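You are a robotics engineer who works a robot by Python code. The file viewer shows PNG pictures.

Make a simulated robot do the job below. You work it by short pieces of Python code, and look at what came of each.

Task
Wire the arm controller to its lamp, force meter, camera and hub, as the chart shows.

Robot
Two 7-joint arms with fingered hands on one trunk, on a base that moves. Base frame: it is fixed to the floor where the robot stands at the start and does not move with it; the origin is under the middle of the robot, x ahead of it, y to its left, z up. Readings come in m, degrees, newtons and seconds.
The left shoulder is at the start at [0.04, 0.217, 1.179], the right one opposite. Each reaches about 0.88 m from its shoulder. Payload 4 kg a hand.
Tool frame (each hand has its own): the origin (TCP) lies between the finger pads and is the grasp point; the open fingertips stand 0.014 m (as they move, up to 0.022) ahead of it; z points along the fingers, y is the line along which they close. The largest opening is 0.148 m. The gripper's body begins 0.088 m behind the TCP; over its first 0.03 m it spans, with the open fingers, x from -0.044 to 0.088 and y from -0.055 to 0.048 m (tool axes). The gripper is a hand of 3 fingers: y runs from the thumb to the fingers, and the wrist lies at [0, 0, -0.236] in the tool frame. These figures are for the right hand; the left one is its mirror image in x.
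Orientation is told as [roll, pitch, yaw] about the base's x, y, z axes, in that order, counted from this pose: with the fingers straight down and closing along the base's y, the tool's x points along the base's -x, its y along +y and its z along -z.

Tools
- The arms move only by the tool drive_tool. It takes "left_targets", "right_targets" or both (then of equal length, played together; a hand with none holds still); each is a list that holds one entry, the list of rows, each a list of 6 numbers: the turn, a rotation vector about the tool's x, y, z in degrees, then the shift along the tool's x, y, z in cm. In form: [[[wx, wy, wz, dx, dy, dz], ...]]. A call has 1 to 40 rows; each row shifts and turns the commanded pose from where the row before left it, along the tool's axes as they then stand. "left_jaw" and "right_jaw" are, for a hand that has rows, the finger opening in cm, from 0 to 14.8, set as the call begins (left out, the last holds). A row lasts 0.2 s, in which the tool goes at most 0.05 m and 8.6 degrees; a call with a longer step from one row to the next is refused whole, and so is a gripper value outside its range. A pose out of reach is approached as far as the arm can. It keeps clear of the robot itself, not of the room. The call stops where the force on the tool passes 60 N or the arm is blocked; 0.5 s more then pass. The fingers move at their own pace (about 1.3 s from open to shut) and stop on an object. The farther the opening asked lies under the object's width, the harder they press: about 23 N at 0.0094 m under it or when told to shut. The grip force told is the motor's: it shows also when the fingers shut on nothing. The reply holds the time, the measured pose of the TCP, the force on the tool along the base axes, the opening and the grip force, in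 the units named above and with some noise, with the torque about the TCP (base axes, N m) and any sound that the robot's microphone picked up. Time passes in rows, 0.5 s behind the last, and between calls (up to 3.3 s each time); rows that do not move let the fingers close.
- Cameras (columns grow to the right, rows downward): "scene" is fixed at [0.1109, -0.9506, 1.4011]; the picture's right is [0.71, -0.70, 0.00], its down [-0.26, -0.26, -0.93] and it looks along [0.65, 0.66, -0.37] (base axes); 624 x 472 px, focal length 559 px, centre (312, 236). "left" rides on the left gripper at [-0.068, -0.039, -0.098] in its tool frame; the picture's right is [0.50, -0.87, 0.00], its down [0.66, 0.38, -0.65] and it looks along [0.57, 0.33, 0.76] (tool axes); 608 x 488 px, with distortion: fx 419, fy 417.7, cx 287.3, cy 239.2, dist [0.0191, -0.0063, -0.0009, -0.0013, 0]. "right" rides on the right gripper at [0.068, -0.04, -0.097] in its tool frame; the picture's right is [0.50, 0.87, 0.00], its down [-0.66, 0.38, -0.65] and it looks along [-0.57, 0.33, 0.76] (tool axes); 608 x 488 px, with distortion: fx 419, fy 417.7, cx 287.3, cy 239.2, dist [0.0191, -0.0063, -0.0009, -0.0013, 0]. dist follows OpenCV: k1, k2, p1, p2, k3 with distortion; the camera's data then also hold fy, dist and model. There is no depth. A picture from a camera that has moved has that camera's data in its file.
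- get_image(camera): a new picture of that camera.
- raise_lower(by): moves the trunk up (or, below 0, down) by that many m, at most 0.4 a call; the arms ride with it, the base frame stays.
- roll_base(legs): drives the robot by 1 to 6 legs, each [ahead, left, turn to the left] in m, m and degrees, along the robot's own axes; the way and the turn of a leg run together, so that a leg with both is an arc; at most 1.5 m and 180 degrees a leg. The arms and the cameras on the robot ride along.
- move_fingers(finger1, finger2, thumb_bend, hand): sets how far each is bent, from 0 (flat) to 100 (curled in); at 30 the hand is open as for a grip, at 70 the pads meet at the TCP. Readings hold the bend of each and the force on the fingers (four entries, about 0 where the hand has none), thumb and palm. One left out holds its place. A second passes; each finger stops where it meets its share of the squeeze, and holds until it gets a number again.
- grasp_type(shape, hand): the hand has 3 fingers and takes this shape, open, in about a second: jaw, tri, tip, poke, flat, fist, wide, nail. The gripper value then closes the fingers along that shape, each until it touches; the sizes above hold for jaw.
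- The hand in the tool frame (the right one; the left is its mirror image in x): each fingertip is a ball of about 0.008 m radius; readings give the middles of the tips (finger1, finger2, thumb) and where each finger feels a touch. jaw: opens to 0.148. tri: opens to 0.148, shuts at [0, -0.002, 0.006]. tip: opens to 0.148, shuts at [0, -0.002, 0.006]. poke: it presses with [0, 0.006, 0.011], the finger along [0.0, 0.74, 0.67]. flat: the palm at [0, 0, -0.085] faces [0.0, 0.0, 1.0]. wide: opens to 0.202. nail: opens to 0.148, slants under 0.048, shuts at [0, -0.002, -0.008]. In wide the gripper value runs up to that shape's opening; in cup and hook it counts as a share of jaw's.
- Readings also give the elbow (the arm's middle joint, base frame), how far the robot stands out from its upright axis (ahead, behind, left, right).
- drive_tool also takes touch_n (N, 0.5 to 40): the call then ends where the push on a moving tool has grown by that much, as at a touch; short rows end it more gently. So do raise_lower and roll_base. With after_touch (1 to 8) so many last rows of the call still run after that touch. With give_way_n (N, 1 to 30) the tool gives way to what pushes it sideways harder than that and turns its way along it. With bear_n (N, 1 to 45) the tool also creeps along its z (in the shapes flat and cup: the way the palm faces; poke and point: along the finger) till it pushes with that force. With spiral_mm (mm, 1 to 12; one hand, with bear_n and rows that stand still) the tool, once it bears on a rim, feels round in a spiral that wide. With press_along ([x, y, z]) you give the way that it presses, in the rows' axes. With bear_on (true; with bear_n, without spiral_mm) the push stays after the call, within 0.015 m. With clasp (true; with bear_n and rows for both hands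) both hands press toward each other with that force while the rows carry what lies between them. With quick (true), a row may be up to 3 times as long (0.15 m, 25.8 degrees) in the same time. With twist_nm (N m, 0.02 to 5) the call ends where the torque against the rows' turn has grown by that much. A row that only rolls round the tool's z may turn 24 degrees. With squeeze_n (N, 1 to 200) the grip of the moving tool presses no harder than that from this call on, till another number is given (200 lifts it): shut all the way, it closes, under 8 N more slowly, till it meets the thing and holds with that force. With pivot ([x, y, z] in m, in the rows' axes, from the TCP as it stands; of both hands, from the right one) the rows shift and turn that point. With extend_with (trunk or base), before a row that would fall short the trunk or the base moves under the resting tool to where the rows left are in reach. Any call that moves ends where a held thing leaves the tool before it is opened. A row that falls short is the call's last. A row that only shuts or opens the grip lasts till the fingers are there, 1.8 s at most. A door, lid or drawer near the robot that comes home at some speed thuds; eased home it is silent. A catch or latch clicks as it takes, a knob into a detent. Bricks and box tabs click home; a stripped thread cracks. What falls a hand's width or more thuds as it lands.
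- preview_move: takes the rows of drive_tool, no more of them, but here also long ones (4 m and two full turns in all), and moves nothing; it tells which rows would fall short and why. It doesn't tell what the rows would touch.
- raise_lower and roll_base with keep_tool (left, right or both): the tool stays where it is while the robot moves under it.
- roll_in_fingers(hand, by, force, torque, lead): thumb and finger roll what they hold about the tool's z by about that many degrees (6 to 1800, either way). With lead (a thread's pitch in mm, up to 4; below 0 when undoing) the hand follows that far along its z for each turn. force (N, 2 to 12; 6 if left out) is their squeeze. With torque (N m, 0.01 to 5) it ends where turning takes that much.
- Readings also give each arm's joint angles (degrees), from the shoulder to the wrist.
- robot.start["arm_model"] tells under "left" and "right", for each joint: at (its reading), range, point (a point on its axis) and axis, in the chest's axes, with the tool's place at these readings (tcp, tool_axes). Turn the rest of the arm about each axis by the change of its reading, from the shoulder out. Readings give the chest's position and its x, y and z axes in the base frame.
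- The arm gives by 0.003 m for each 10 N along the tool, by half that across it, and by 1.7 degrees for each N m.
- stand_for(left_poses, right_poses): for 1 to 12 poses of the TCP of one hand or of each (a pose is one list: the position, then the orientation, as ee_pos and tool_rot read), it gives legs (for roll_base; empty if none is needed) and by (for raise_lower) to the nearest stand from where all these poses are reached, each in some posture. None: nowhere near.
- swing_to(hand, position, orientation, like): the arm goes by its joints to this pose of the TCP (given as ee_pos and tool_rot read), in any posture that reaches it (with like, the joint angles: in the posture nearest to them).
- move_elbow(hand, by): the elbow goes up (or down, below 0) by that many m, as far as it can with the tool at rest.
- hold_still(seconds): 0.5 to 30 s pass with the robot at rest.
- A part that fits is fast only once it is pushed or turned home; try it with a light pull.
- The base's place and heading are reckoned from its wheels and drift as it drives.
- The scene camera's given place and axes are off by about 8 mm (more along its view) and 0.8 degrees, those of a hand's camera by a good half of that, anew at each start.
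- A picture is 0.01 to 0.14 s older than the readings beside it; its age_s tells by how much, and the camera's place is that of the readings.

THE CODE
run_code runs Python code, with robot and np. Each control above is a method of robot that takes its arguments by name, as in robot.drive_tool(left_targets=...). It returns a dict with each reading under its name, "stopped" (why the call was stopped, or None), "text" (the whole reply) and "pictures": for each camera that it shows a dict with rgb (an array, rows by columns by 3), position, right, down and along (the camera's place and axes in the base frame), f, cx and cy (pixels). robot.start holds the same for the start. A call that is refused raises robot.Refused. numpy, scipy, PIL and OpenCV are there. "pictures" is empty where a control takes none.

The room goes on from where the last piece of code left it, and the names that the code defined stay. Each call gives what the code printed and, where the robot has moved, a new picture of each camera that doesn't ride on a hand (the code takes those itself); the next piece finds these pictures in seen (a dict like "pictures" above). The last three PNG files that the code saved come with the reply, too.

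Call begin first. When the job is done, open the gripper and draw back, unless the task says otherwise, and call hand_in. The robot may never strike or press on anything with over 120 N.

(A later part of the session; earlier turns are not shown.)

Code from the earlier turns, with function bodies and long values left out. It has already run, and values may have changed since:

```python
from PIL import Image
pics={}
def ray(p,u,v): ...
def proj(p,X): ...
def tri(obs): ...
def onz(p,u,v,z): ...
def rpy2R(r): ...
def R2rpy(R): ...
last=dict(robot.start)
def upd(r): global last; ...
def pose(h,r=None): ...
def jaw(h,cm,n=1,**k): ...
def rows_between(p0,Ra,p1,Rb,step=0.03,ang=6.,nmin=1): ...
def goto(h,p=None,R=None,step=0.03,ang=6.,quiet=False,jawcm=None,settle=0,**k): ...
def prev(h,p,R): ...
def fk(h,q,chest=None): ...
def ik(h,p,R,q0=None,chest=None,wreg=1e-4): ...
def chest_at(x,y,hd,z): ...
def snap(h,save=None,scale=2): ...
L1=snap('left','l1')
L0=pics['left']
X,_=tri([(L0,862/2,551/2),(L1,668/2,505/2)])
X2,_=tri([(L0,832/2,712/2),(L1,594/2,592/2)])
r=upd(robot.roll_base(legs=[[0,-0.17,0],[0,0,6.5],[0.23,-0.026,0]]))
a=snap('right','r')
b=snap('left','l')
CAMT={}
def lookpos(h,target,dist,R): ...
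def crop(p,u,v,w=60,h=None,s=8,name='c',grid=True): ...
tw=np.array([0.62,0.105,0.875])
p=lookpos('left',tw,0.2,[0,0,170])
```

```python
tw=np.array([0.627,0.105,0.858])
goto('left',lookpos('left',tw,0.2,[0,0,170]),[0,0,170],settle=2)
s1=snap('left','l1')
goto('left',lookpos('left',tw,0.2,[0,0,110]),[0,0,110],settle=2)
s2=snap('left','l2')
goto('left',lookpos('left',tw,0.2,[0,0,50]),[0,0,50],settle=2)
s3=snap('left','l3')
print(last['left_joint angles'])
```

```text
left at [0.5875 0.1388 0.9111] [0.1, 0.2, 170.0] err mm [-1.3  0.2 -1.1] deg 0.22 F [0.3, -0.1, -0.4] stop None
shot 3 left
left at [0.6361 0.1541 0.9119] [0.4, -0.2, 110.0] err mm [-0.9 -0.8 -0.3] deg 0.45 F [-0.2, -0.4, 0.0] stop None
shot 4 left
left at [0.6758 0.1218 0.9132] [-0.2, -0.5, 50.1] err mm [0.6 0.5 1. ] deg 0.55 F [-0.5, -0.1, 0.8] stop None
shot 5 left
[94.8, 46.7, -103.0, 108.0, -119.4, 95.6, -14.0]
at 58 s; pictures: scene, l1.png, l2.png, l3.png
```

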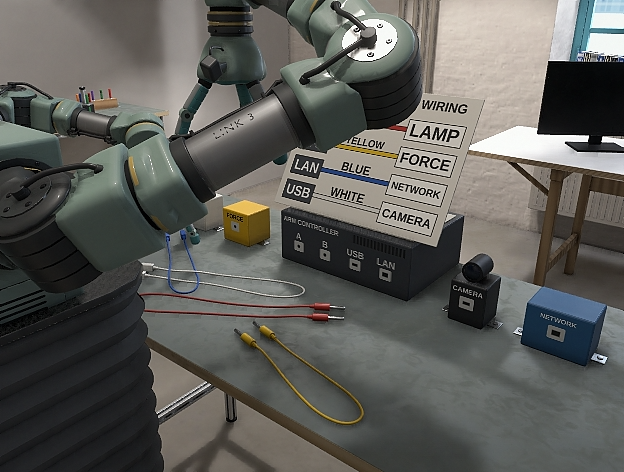

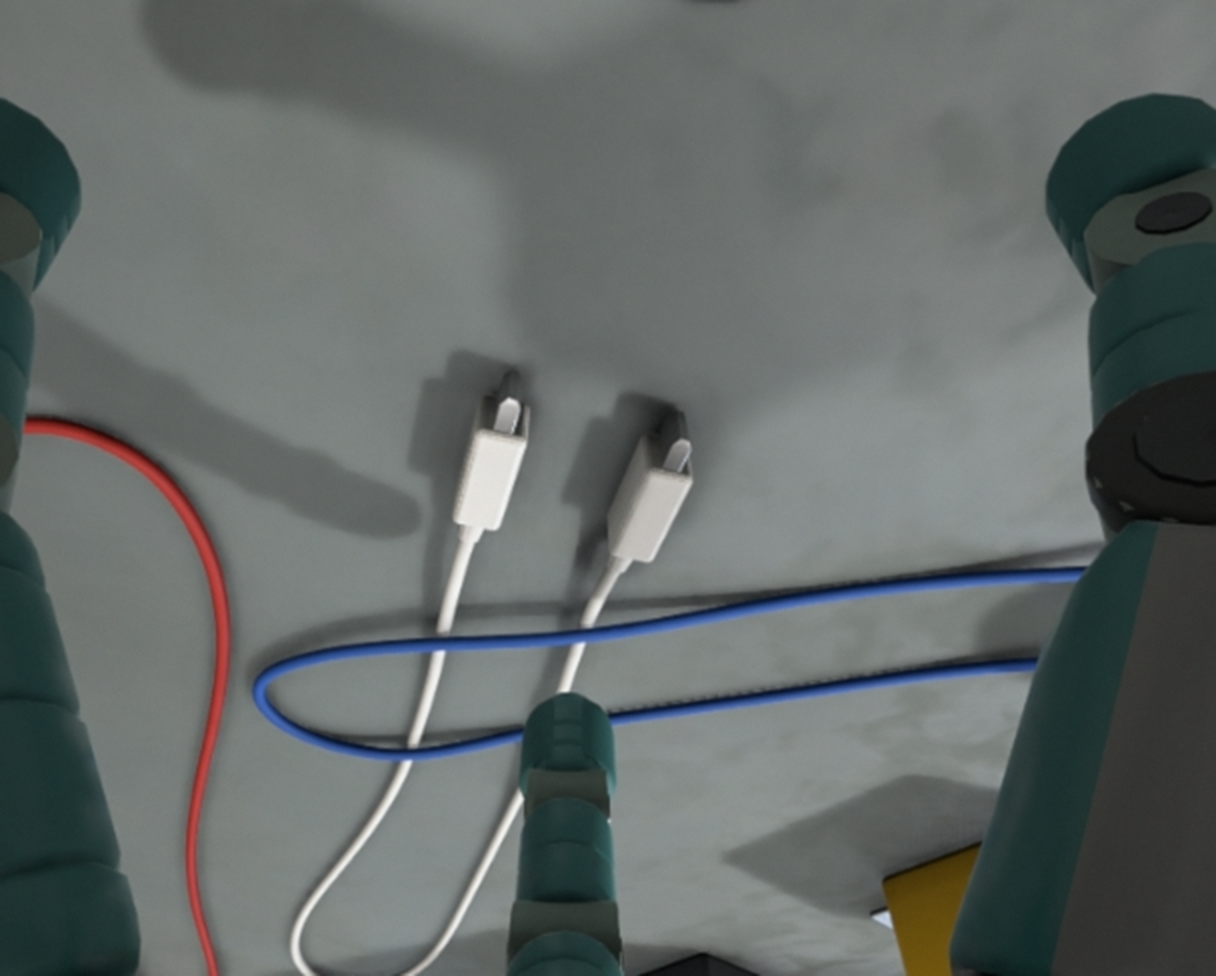

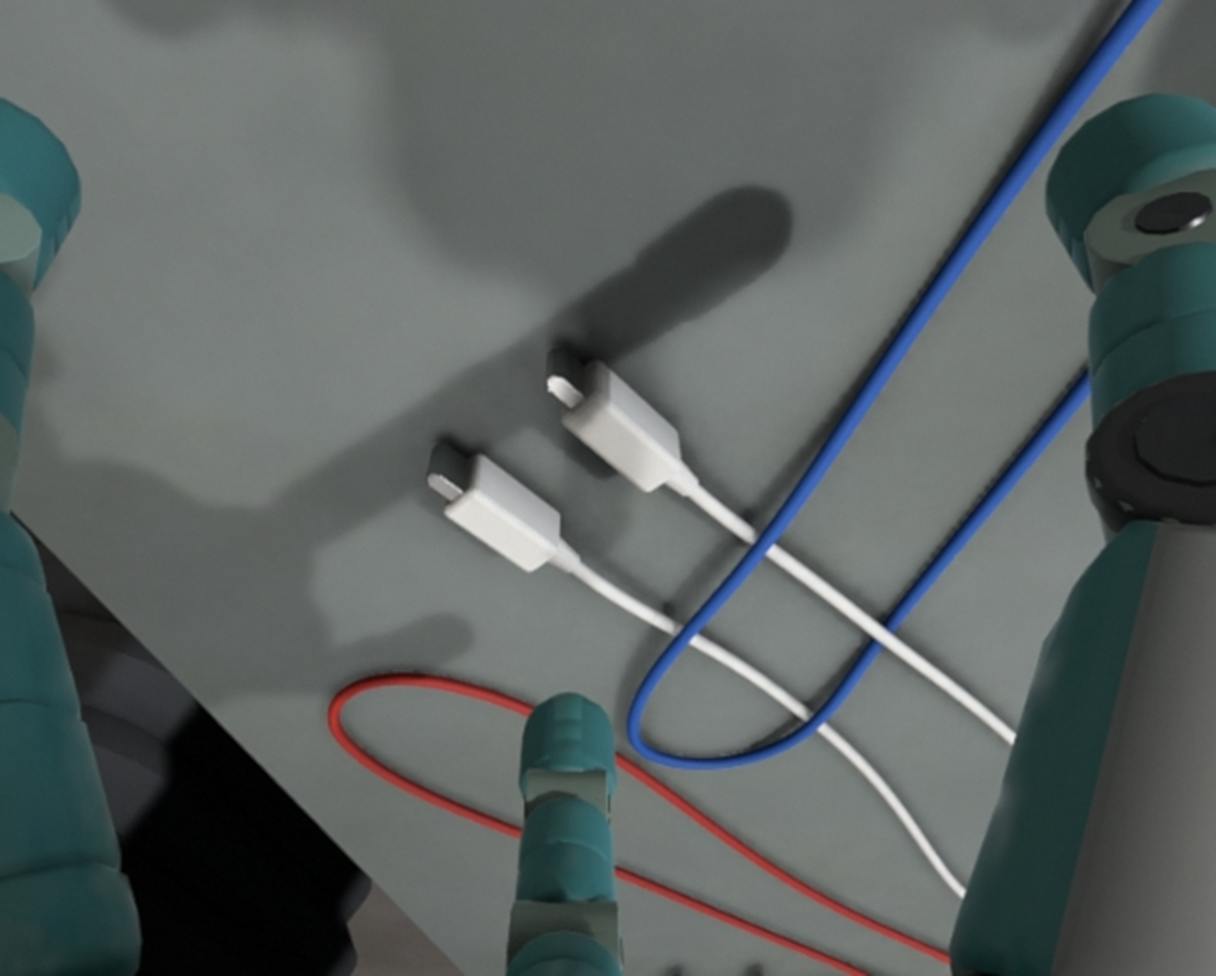

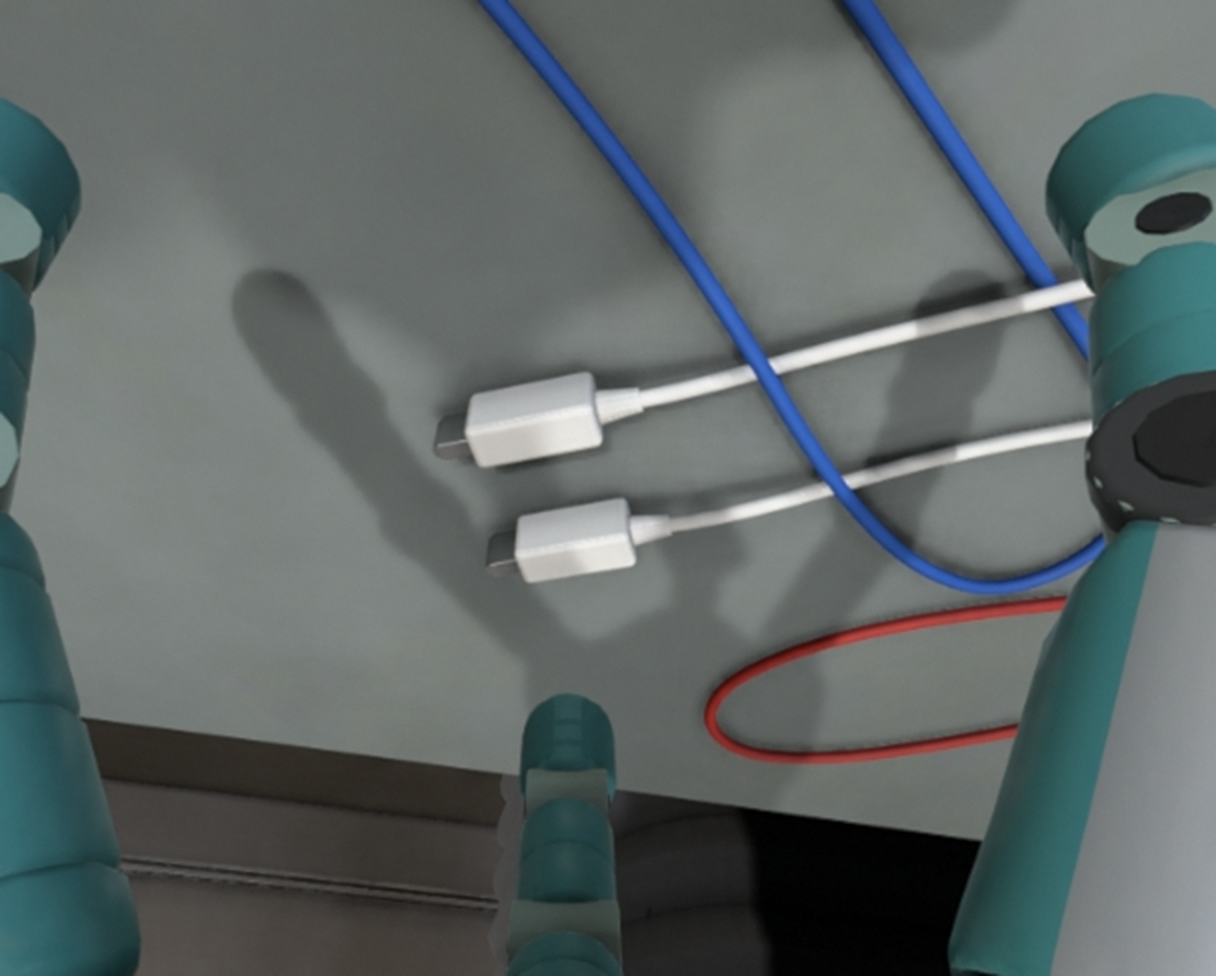

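```python
tb=np.array([0.79,0.232,0.858])
goto('left',[0.66,0.18,0.96],[0,0,140])
goto('left',lookpos('left',tb,0.2,[0,0,140]),[0,0,140],settle=2)
s4=snap('left','l1')
goto('left',lookpos('left',tb,0.2,[0,0,190]),[0,0,190],settle=2)
s5=snap('left','l2')
print(last['left_joint angles'])
goto('left',lookpos('left',tb,0.2,[0,0,240]),[0,0,240],settle=2)
s6=snap('left','l3')
print(last['left_joint angles'])
```

```text
left at [0.6609 0.18   0.9586] [0.4, -0.1, 139.8] err mm [ 0.9  0.  -1.4] deg 0.46 F [-0.4, -0.7, 0.4] stop None
left at [0.7719 0.282  0.9121] [-0.1, -0.1, 140.1] err mm [-1.8  1.8 -0.1] deg 0.17 F [0.3, -0.3, 0.1] stop None
shot 6 left
left at [0.7435 0.2492 0.9129] [-0.1, 0.2, -170.0] err mm [ 0.9 -1.3  0.7] deg 0.22 F [0.4, -0.7, -1.0] stop None
shot 7 left
[84.7, 49.4, -87.9, 80.2, -126.6, 105.6, 91.1]
left at [0.7449 0.2078 0.9125] [0.0, -0.2, -120.1] err mm [-0.4  0.2  0.3] deg 0.22 F [1.0, 0.3, -0.5] stop None
shot 8 left
[80.1, 46.2, -80.0, 83.9, -133.8, 112.3, 143.9]
at 69 s; pictures: scene, l1.png, l2.png, l3.png
```

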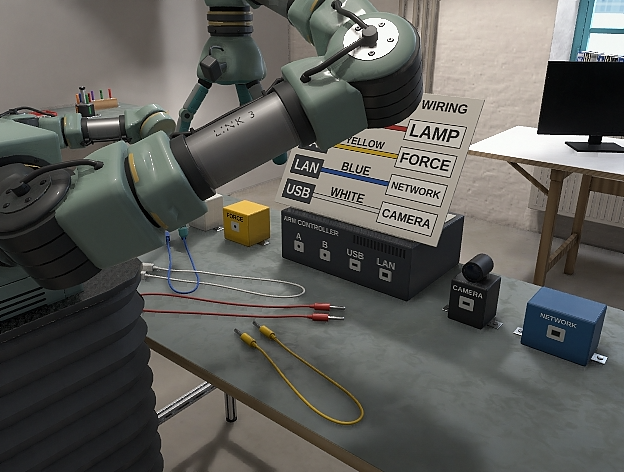

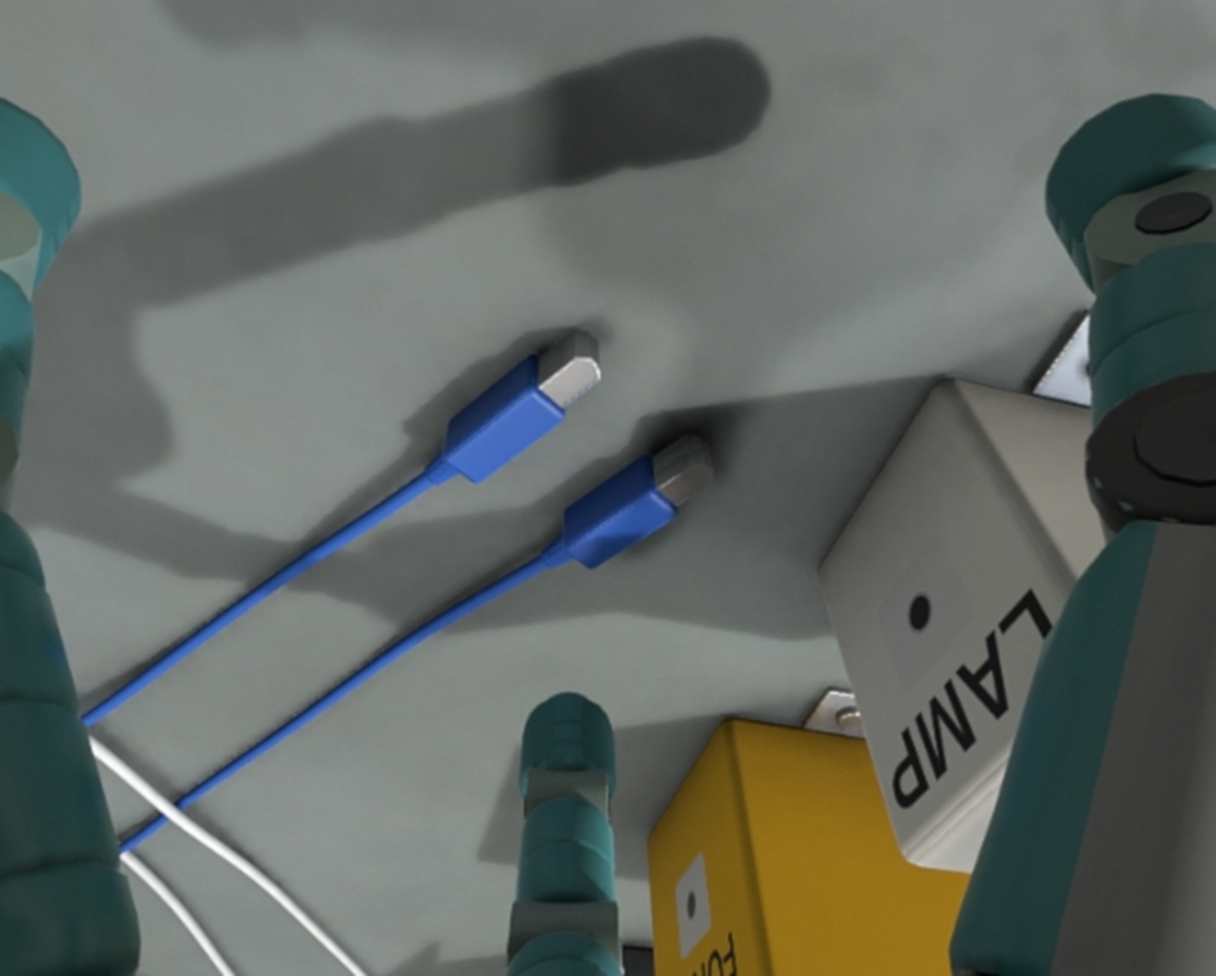

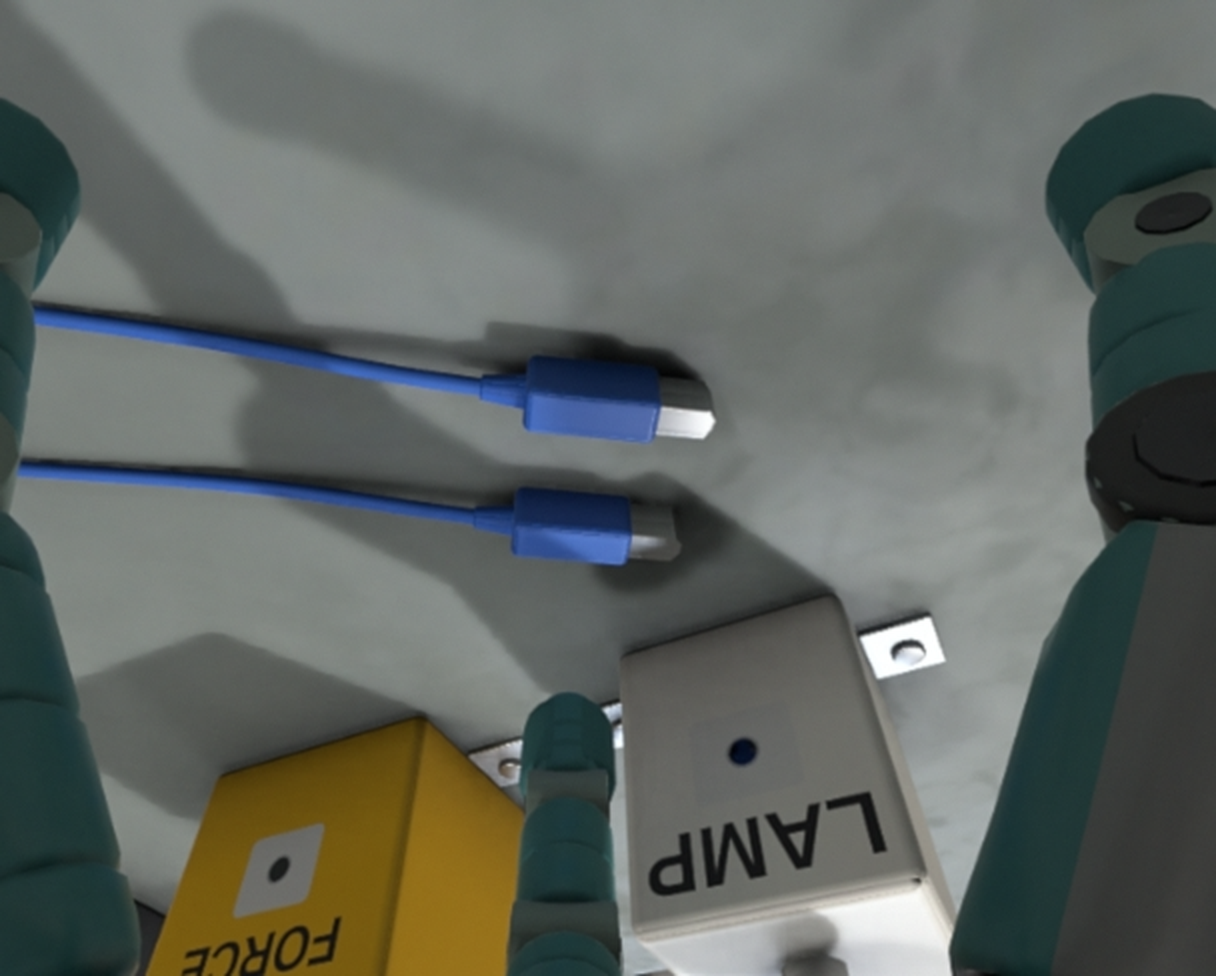

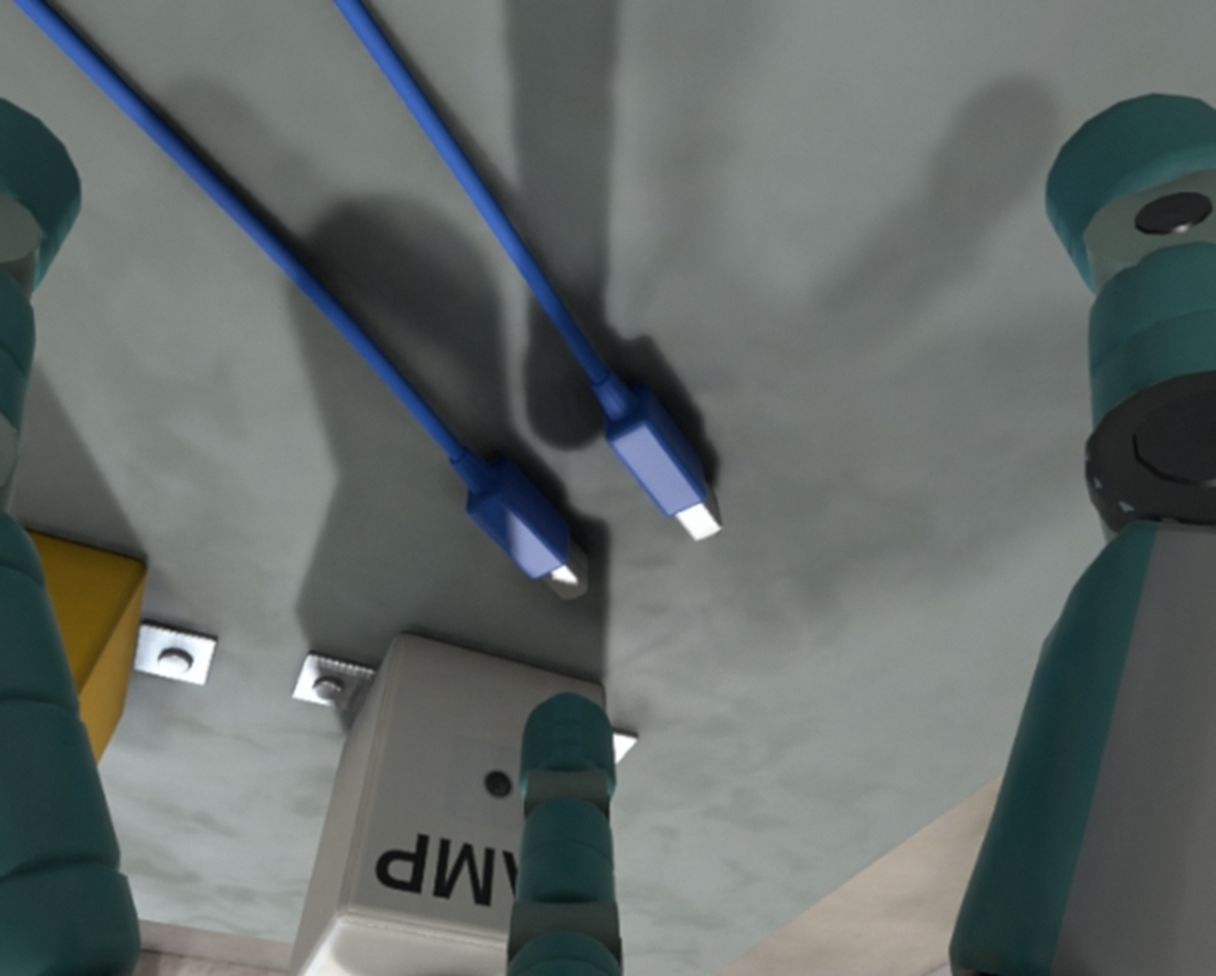

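```python
goto('left',[0.66,0.25,1.02],[0,0,200])
o=[0,-30,-12]
sock={'A':[0.908,-0.099,0.895],'B':[0.916,-0.174,0.895],'USB':[0.925,-0.253,0.895],'LAN':[0.933,-0.327,0.895],'CAM':[0.953,-0.505,0.895],'NET':[0.975,-0.665,0.895],'LAMP':[0.865,0.248,0.895],'FORCE':[0.88,0.10,0.895]}
sock={k:np.array(v) for k,v in sock.items()}
t=(sock['USB']+sock['LAN'])/2
p=lookpos('right',t,0.25,o);print(p)
goto('right',[0.72,-0.31,1.05],o)
print(last['right_joint angles'],last['right_elbow'])
goto('right',p,o,settle=2)
s7=snap('right','r1')
print(last['right_joint angles'],last['right_elbow'])
```

```text
left at [0.6601 0.2509 1.0203] [0.4, 0.0, -159.8] err mm [0.1 0.9 0.3] deg 0.45 F [-0.9, -0.2, -0.8] stop None
[ 0.8135 -0.3092  0.9392]
right at [ 0.7204 -0.3091  1.0507] [-0.1, -29.9, -11.7] err mm [0.4 0.9 0.7] deg 0.28 F [0.0, 1.1, -0.2] stop None
[100.2, 41.3, -87.6, 131.2, -151.5, 125.7, 150.9] [0.5999, -0.5614, 1.242]
right at [ 0.8127 -0.3102  0.9381] [0.1, -30.0, -11.9] err mm [-0.8 -1.  -1.1] deg 0.17 F [0.5, -0.4, -0.7] stop None
shot 9 right
[83.9, 39.5, -90.0, 112.2, -160.4, 107.7, 147.4] [0.6091, -0.5537, 1.1556]
at 75 s; pictures: scene, r1.png
```

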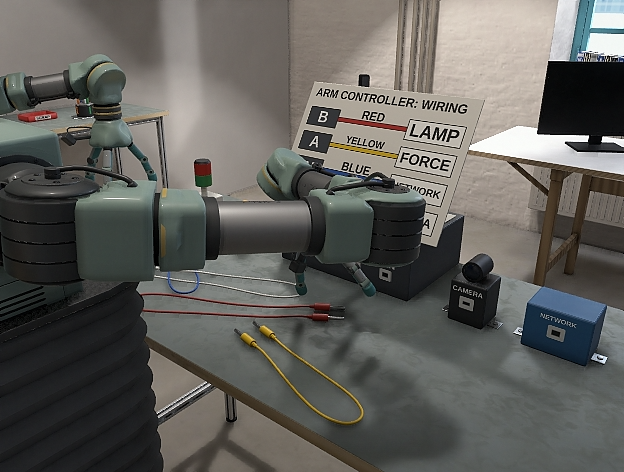

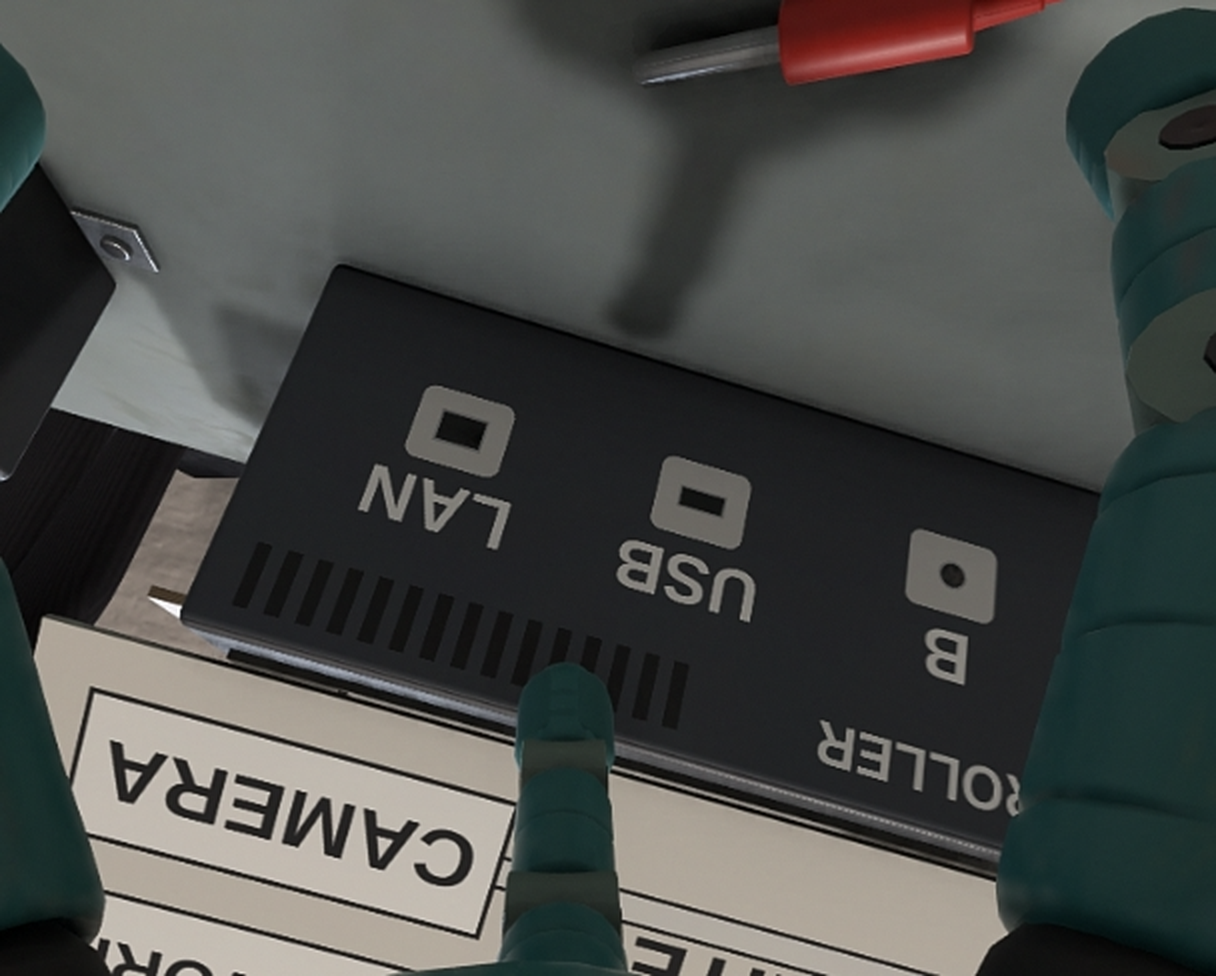

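```python
views=[(sock['B']+[0,0,0],0.27,[0,-25,20]),((sock['USB']+sock['LAN'])/2,0.27,[0,-10,40]),((sock['CAM']+sock['NET'])/2,0.27,[0,-25,-5])]
out=[]
for i,(t,d,o) in enumerate(views):
    p=lookpos('right',t,d,o)
    print(p, prev('right',p,o))
    goto('right',p,o,settle=2)
    out.append(snap('right',f'r{i}'))
    print(last['right_joint angles'],last['right_elbow'])
```

```text
[ 0.8188 -0.2619  0.9575] every row is in reach
right fingertips at the last pose, as now bent (base frame): [[0.749, -0.245, 0.923], [0.87, -0.202, 0.983], [0.851, -0.339, 0.953]]
right at [ 0.8198 -0.2629  0.9585] [0.1, -24.8, 19.5] err mm [ 1. -1.  1.] deg 0.51 F [-0.1, 0.0, 0.4] stop None
shot 10 right
[84.7, 39.5, -85.0, 106.5, -141.7, 93.0, 117.3] [0.6122, -0.5551, 1.1644]
[ 0.8833 -0.3928  0.9868] every row is in reach
right fingertips at the last pose, as now bent (base frame): [[0.805, -0.405, 0.968], [0.912, -0.315, 0.993], [0.938, -0.455, 0.981]]
right at [ 0.8838 -0.393   0.9881] [0.0, -10.4, 39.9] err mm [ 0.5 -0.2  1.3] deg 0.41 F [0.6, -0.7, 0.4] stop None
shot 11 right
[93.9, 41.3, -90.8, 72.1, -117.6, 98.6, 56.9] [0.6064, -0.5655, 1.2082]
[ 0.8388 -0.6236  0.9575] every row is in reach
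right fingertips at the last pose, as now bent (base frame): [[0.782, -0.577, 0.921], [0.91, -0.588, 0.982], [0.835, -0.705, 0.952]]
right at [ 0.8391 -0.6241  0.9572] [-0.2, -25.0, -4.5] err mm [ 0.3 -0.5 -0.3] deg 0.45 F [-0.3, -1.0, -0.2] stop None
shot 12 right
[81.8, 71.6, -81.6, 88.9, -128.3, 81.1, 97.1] [0.4708, -0.6978, 1.1709]
at 82 s; pictures: scene, r0.png, r1.png, r2.png
```

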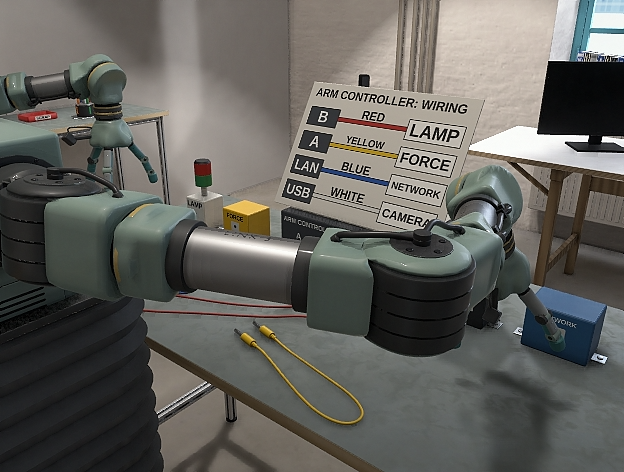

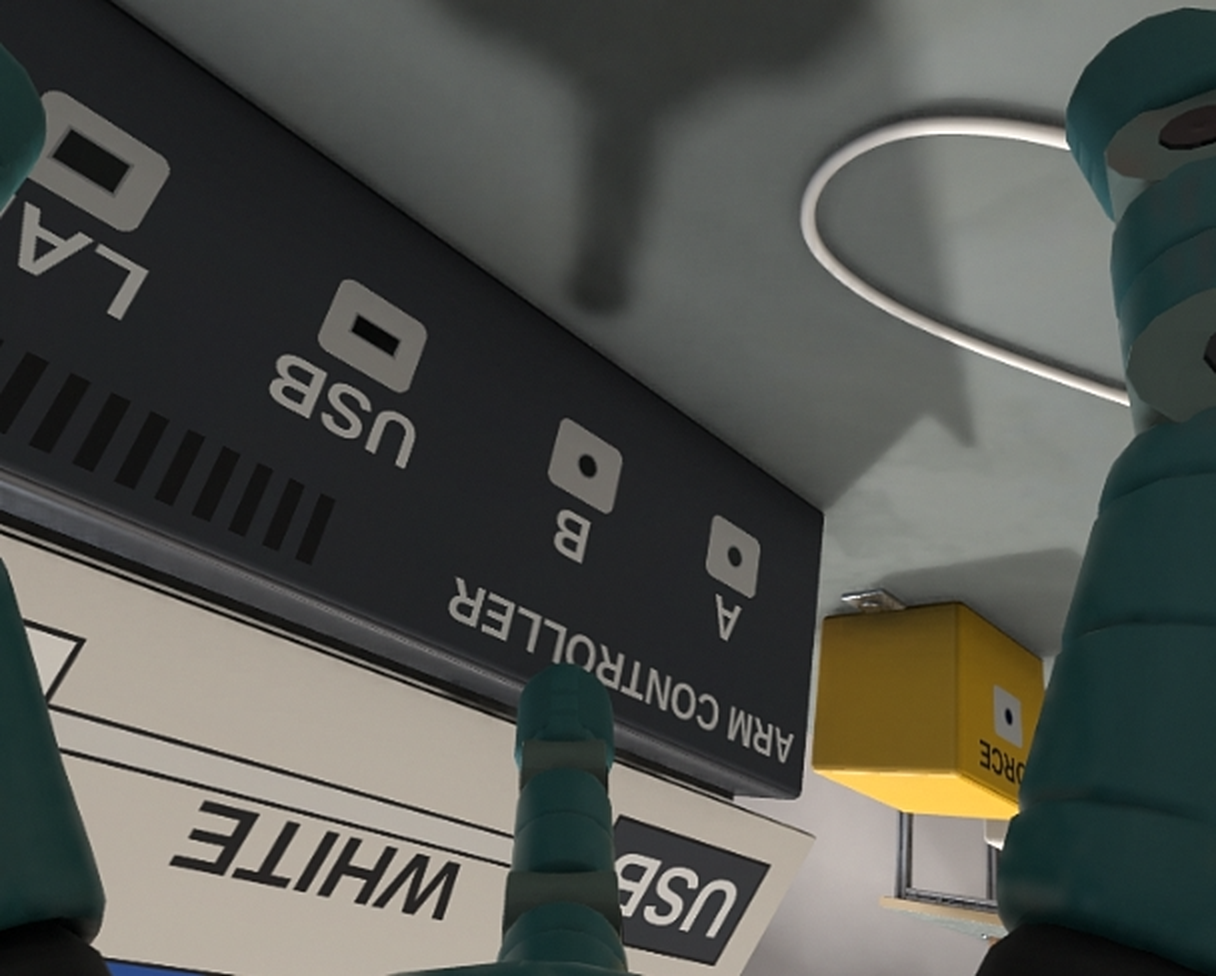

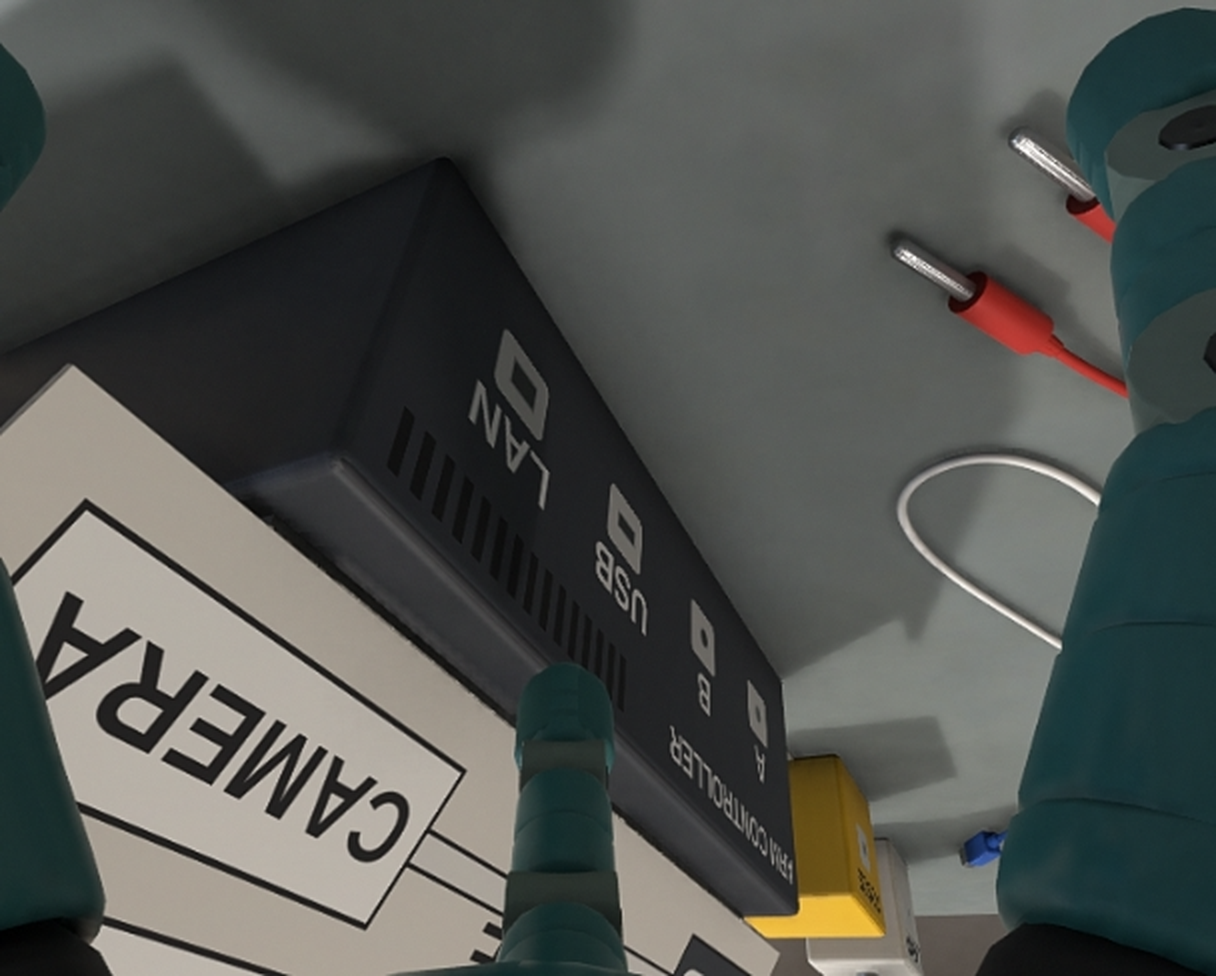

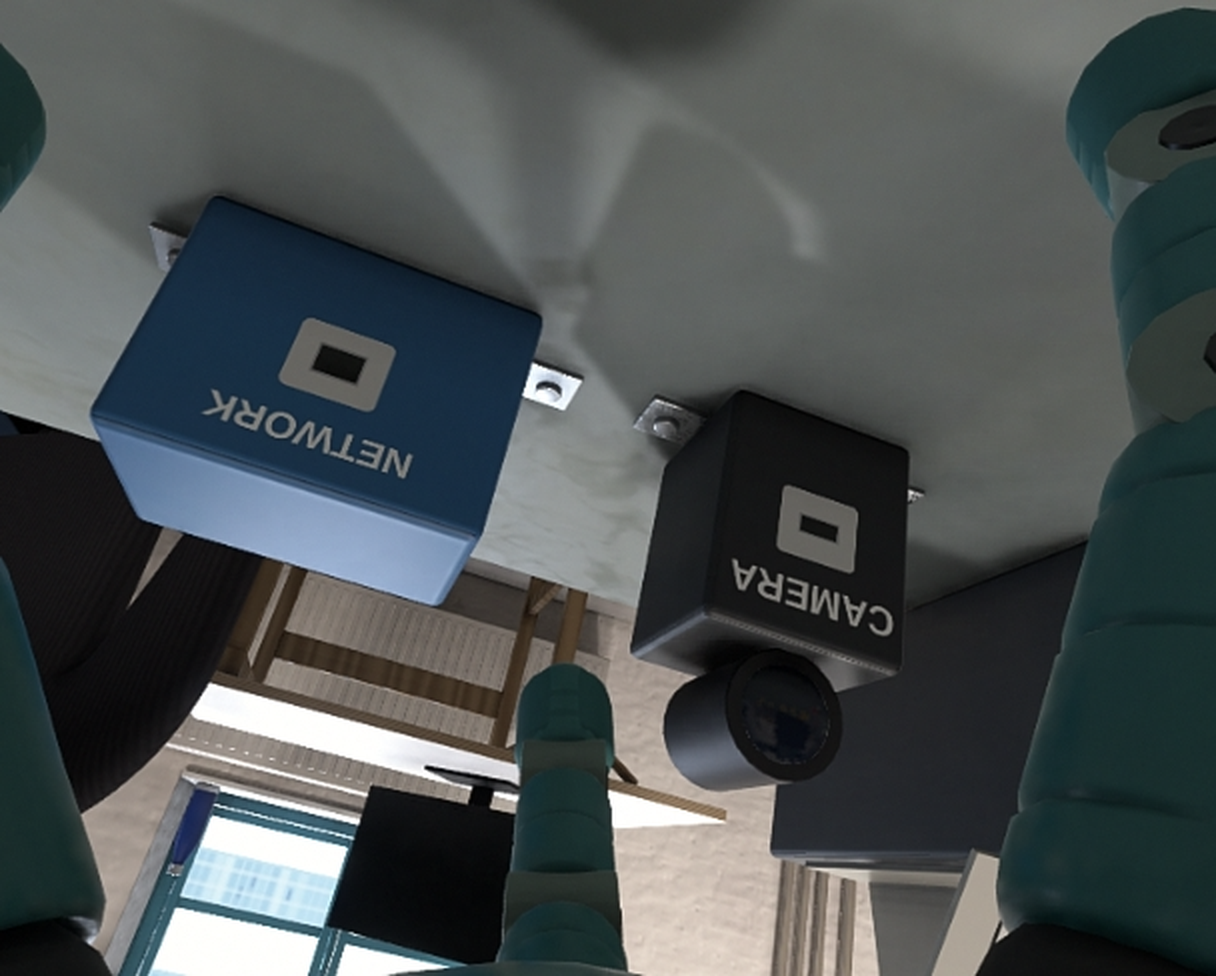

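```python
def sheet(ps,name,cols=2,s=1.0):
    W,H=int(608*s),int(488*s); rows=(len(ps)+cols-1)//cols
    im=Image.new('RGB',(W*cols,H*rows))
    for i,p in enumerate(ps): im.paste(Image.fromarray(p['rgb']).resize((W,H),Image.LANCZOS),((i%cols)*W,(i//cols)*H))
    im.save(name+'.png')
out=[]
for t,d,o in [((sock['CAM']+sock['NET'])/2,0.33,[0,-15,-45]),(sock['CAM'],0.40,[0,0,-20]),(sock['LAN']+[0,-0.03,0],0.36,[0,-15,-50]),(sock['B']+[0,-0.03,0],0.33,[15,-10,-30])]:
    p=lookpos('right',t,d,o); print(p)
    goto('right',p,o,settle=2); out.append(snap('right'))
    print(last['right_joint angles'])
sheet(out,'r')
goto('right',[0.68,-0.45,1.08],[0,-10,6])
out=[]
for t,d,o in [((sock['LAMP']+sock['FORCE'])/2,0.28,[0,25,205]),((sock['A']+sock['FORCE'])/2,0.34,[0,15,170]),((sock['A']+sock['B'])/2,0.28,[0,25,200]),((sock['A']+sock['FORCE'])/2,0.36,[0,15,235])]:
    p=lookpos('left',t,d,o); print(p)
    goto('left',p,o,settle=2); out.append(snap('left'))
    print(last['left_joint angles'])
sheet(out,'l')
```

```text
[ 0.8069 -0.5255  1.0127]
right at [ 0.8072 -0.5231  1.0123] [0.0, -14.9, -45.4] err mm [ 0.3  2.4 -0.4] deg 0.41 F [0.6, -0.9, -0.8] stop None
shot 13 right
[93.0, 57.9, -83.5, 94.6, -144.5, 121.3, 134.7]
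[ 0.7739 -0.5377  1.1014]
right at [ 0.7733 -0.5386  1.1014] [0.2, 0.0, -19.9] err mm [-0.6 -0.9  0. ] deg 0.22 F [0.5, -0.2, 0.0] stop None
shot 14 right
[110.0, 58.4, -91.9, 82.0, -131.7, 134.6, 90.6]
[ 0.7598 -0.2733  1.0303]
right at [ 0.7603 -0.273   1.0278] [-0.1, -15.3, -49.9] err mm [ 0.5  0.3 -2.5] deg 0.32 F [0.3, 1.0, -0.2] stop None
shot 15 right
[94.4, 28.7, -82.3, 101.7, -149.8, 138.9, 163.9]
[ 0.743  -0.2269  1.0029]
right at [ 0.7436 -0.2269  1.0042] [14.9, -10.1, -30.0] err mm [0.6 0.  1.3] deg 0.14 F [-0.2, 0.5, 0.2] stop None
shot 16 right
[84.1, 34.2, -70.8, 114.7, -144.1, 119.4, 161.2]
right at [ 0.6801 -0.4519  1.0797] [0.3, -10.1, 6.0] err mm [ 0.1 -1.9 -0.3] deg 0.32 F [0.2, 0.3, 0.7] stop None
[0.7334 0.1674 0.9615]
left at [0.7337 0.1684 0.9622] [-0.3, 24.9, -155.3] err mm [0.3 1.  0.7] deg 0.34 F [0.2, -0.5, 0.9] stop None
shot 17 left
[86.4, 51.2, -84.2, 115.0, -151.2, 109.8, 136.1]
[0.7491 0.0997 1.0179]
left at [0.7499 0.0997 1.0177] [0.1, 15.1, 169.9] err mm [ 0.8  0.  -0.2] deg 0.19 F [0.7, -0.3, 0.3] stop None
shot 18 left
[94.1, 44.2, -82.1, 103.7, -129.3, 107.4, 98.7]
[ 0.7728 -0.131   0.9615]
left at [ 0.7712 -0.1301  0.9615] [0.1, 24.8, -159.7] err mm [-1.6  0.9 -0. ] deg 0.34 F [-0.2, -0.6, 0.3] stop None
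shot 19 left
[89.1, 7.3, -88.1, 95.7, -155.8, 119.3, 150.2]
[ 0.729  -0.0973  1.0296]
left at [ 0.729  -0.0988  1.0294] [0.2, 15.1, -125.1] err mm [ 0.  -1.5 -0.2] deg 0.27 F [0.5, 0.1, -0.2] stop None
shot 20 left
[95.7, 8.5, -81.9, 91.8, -149.1, 139.0, 166.9]
at 101 s; pictures: scene, r.png, l.png
```

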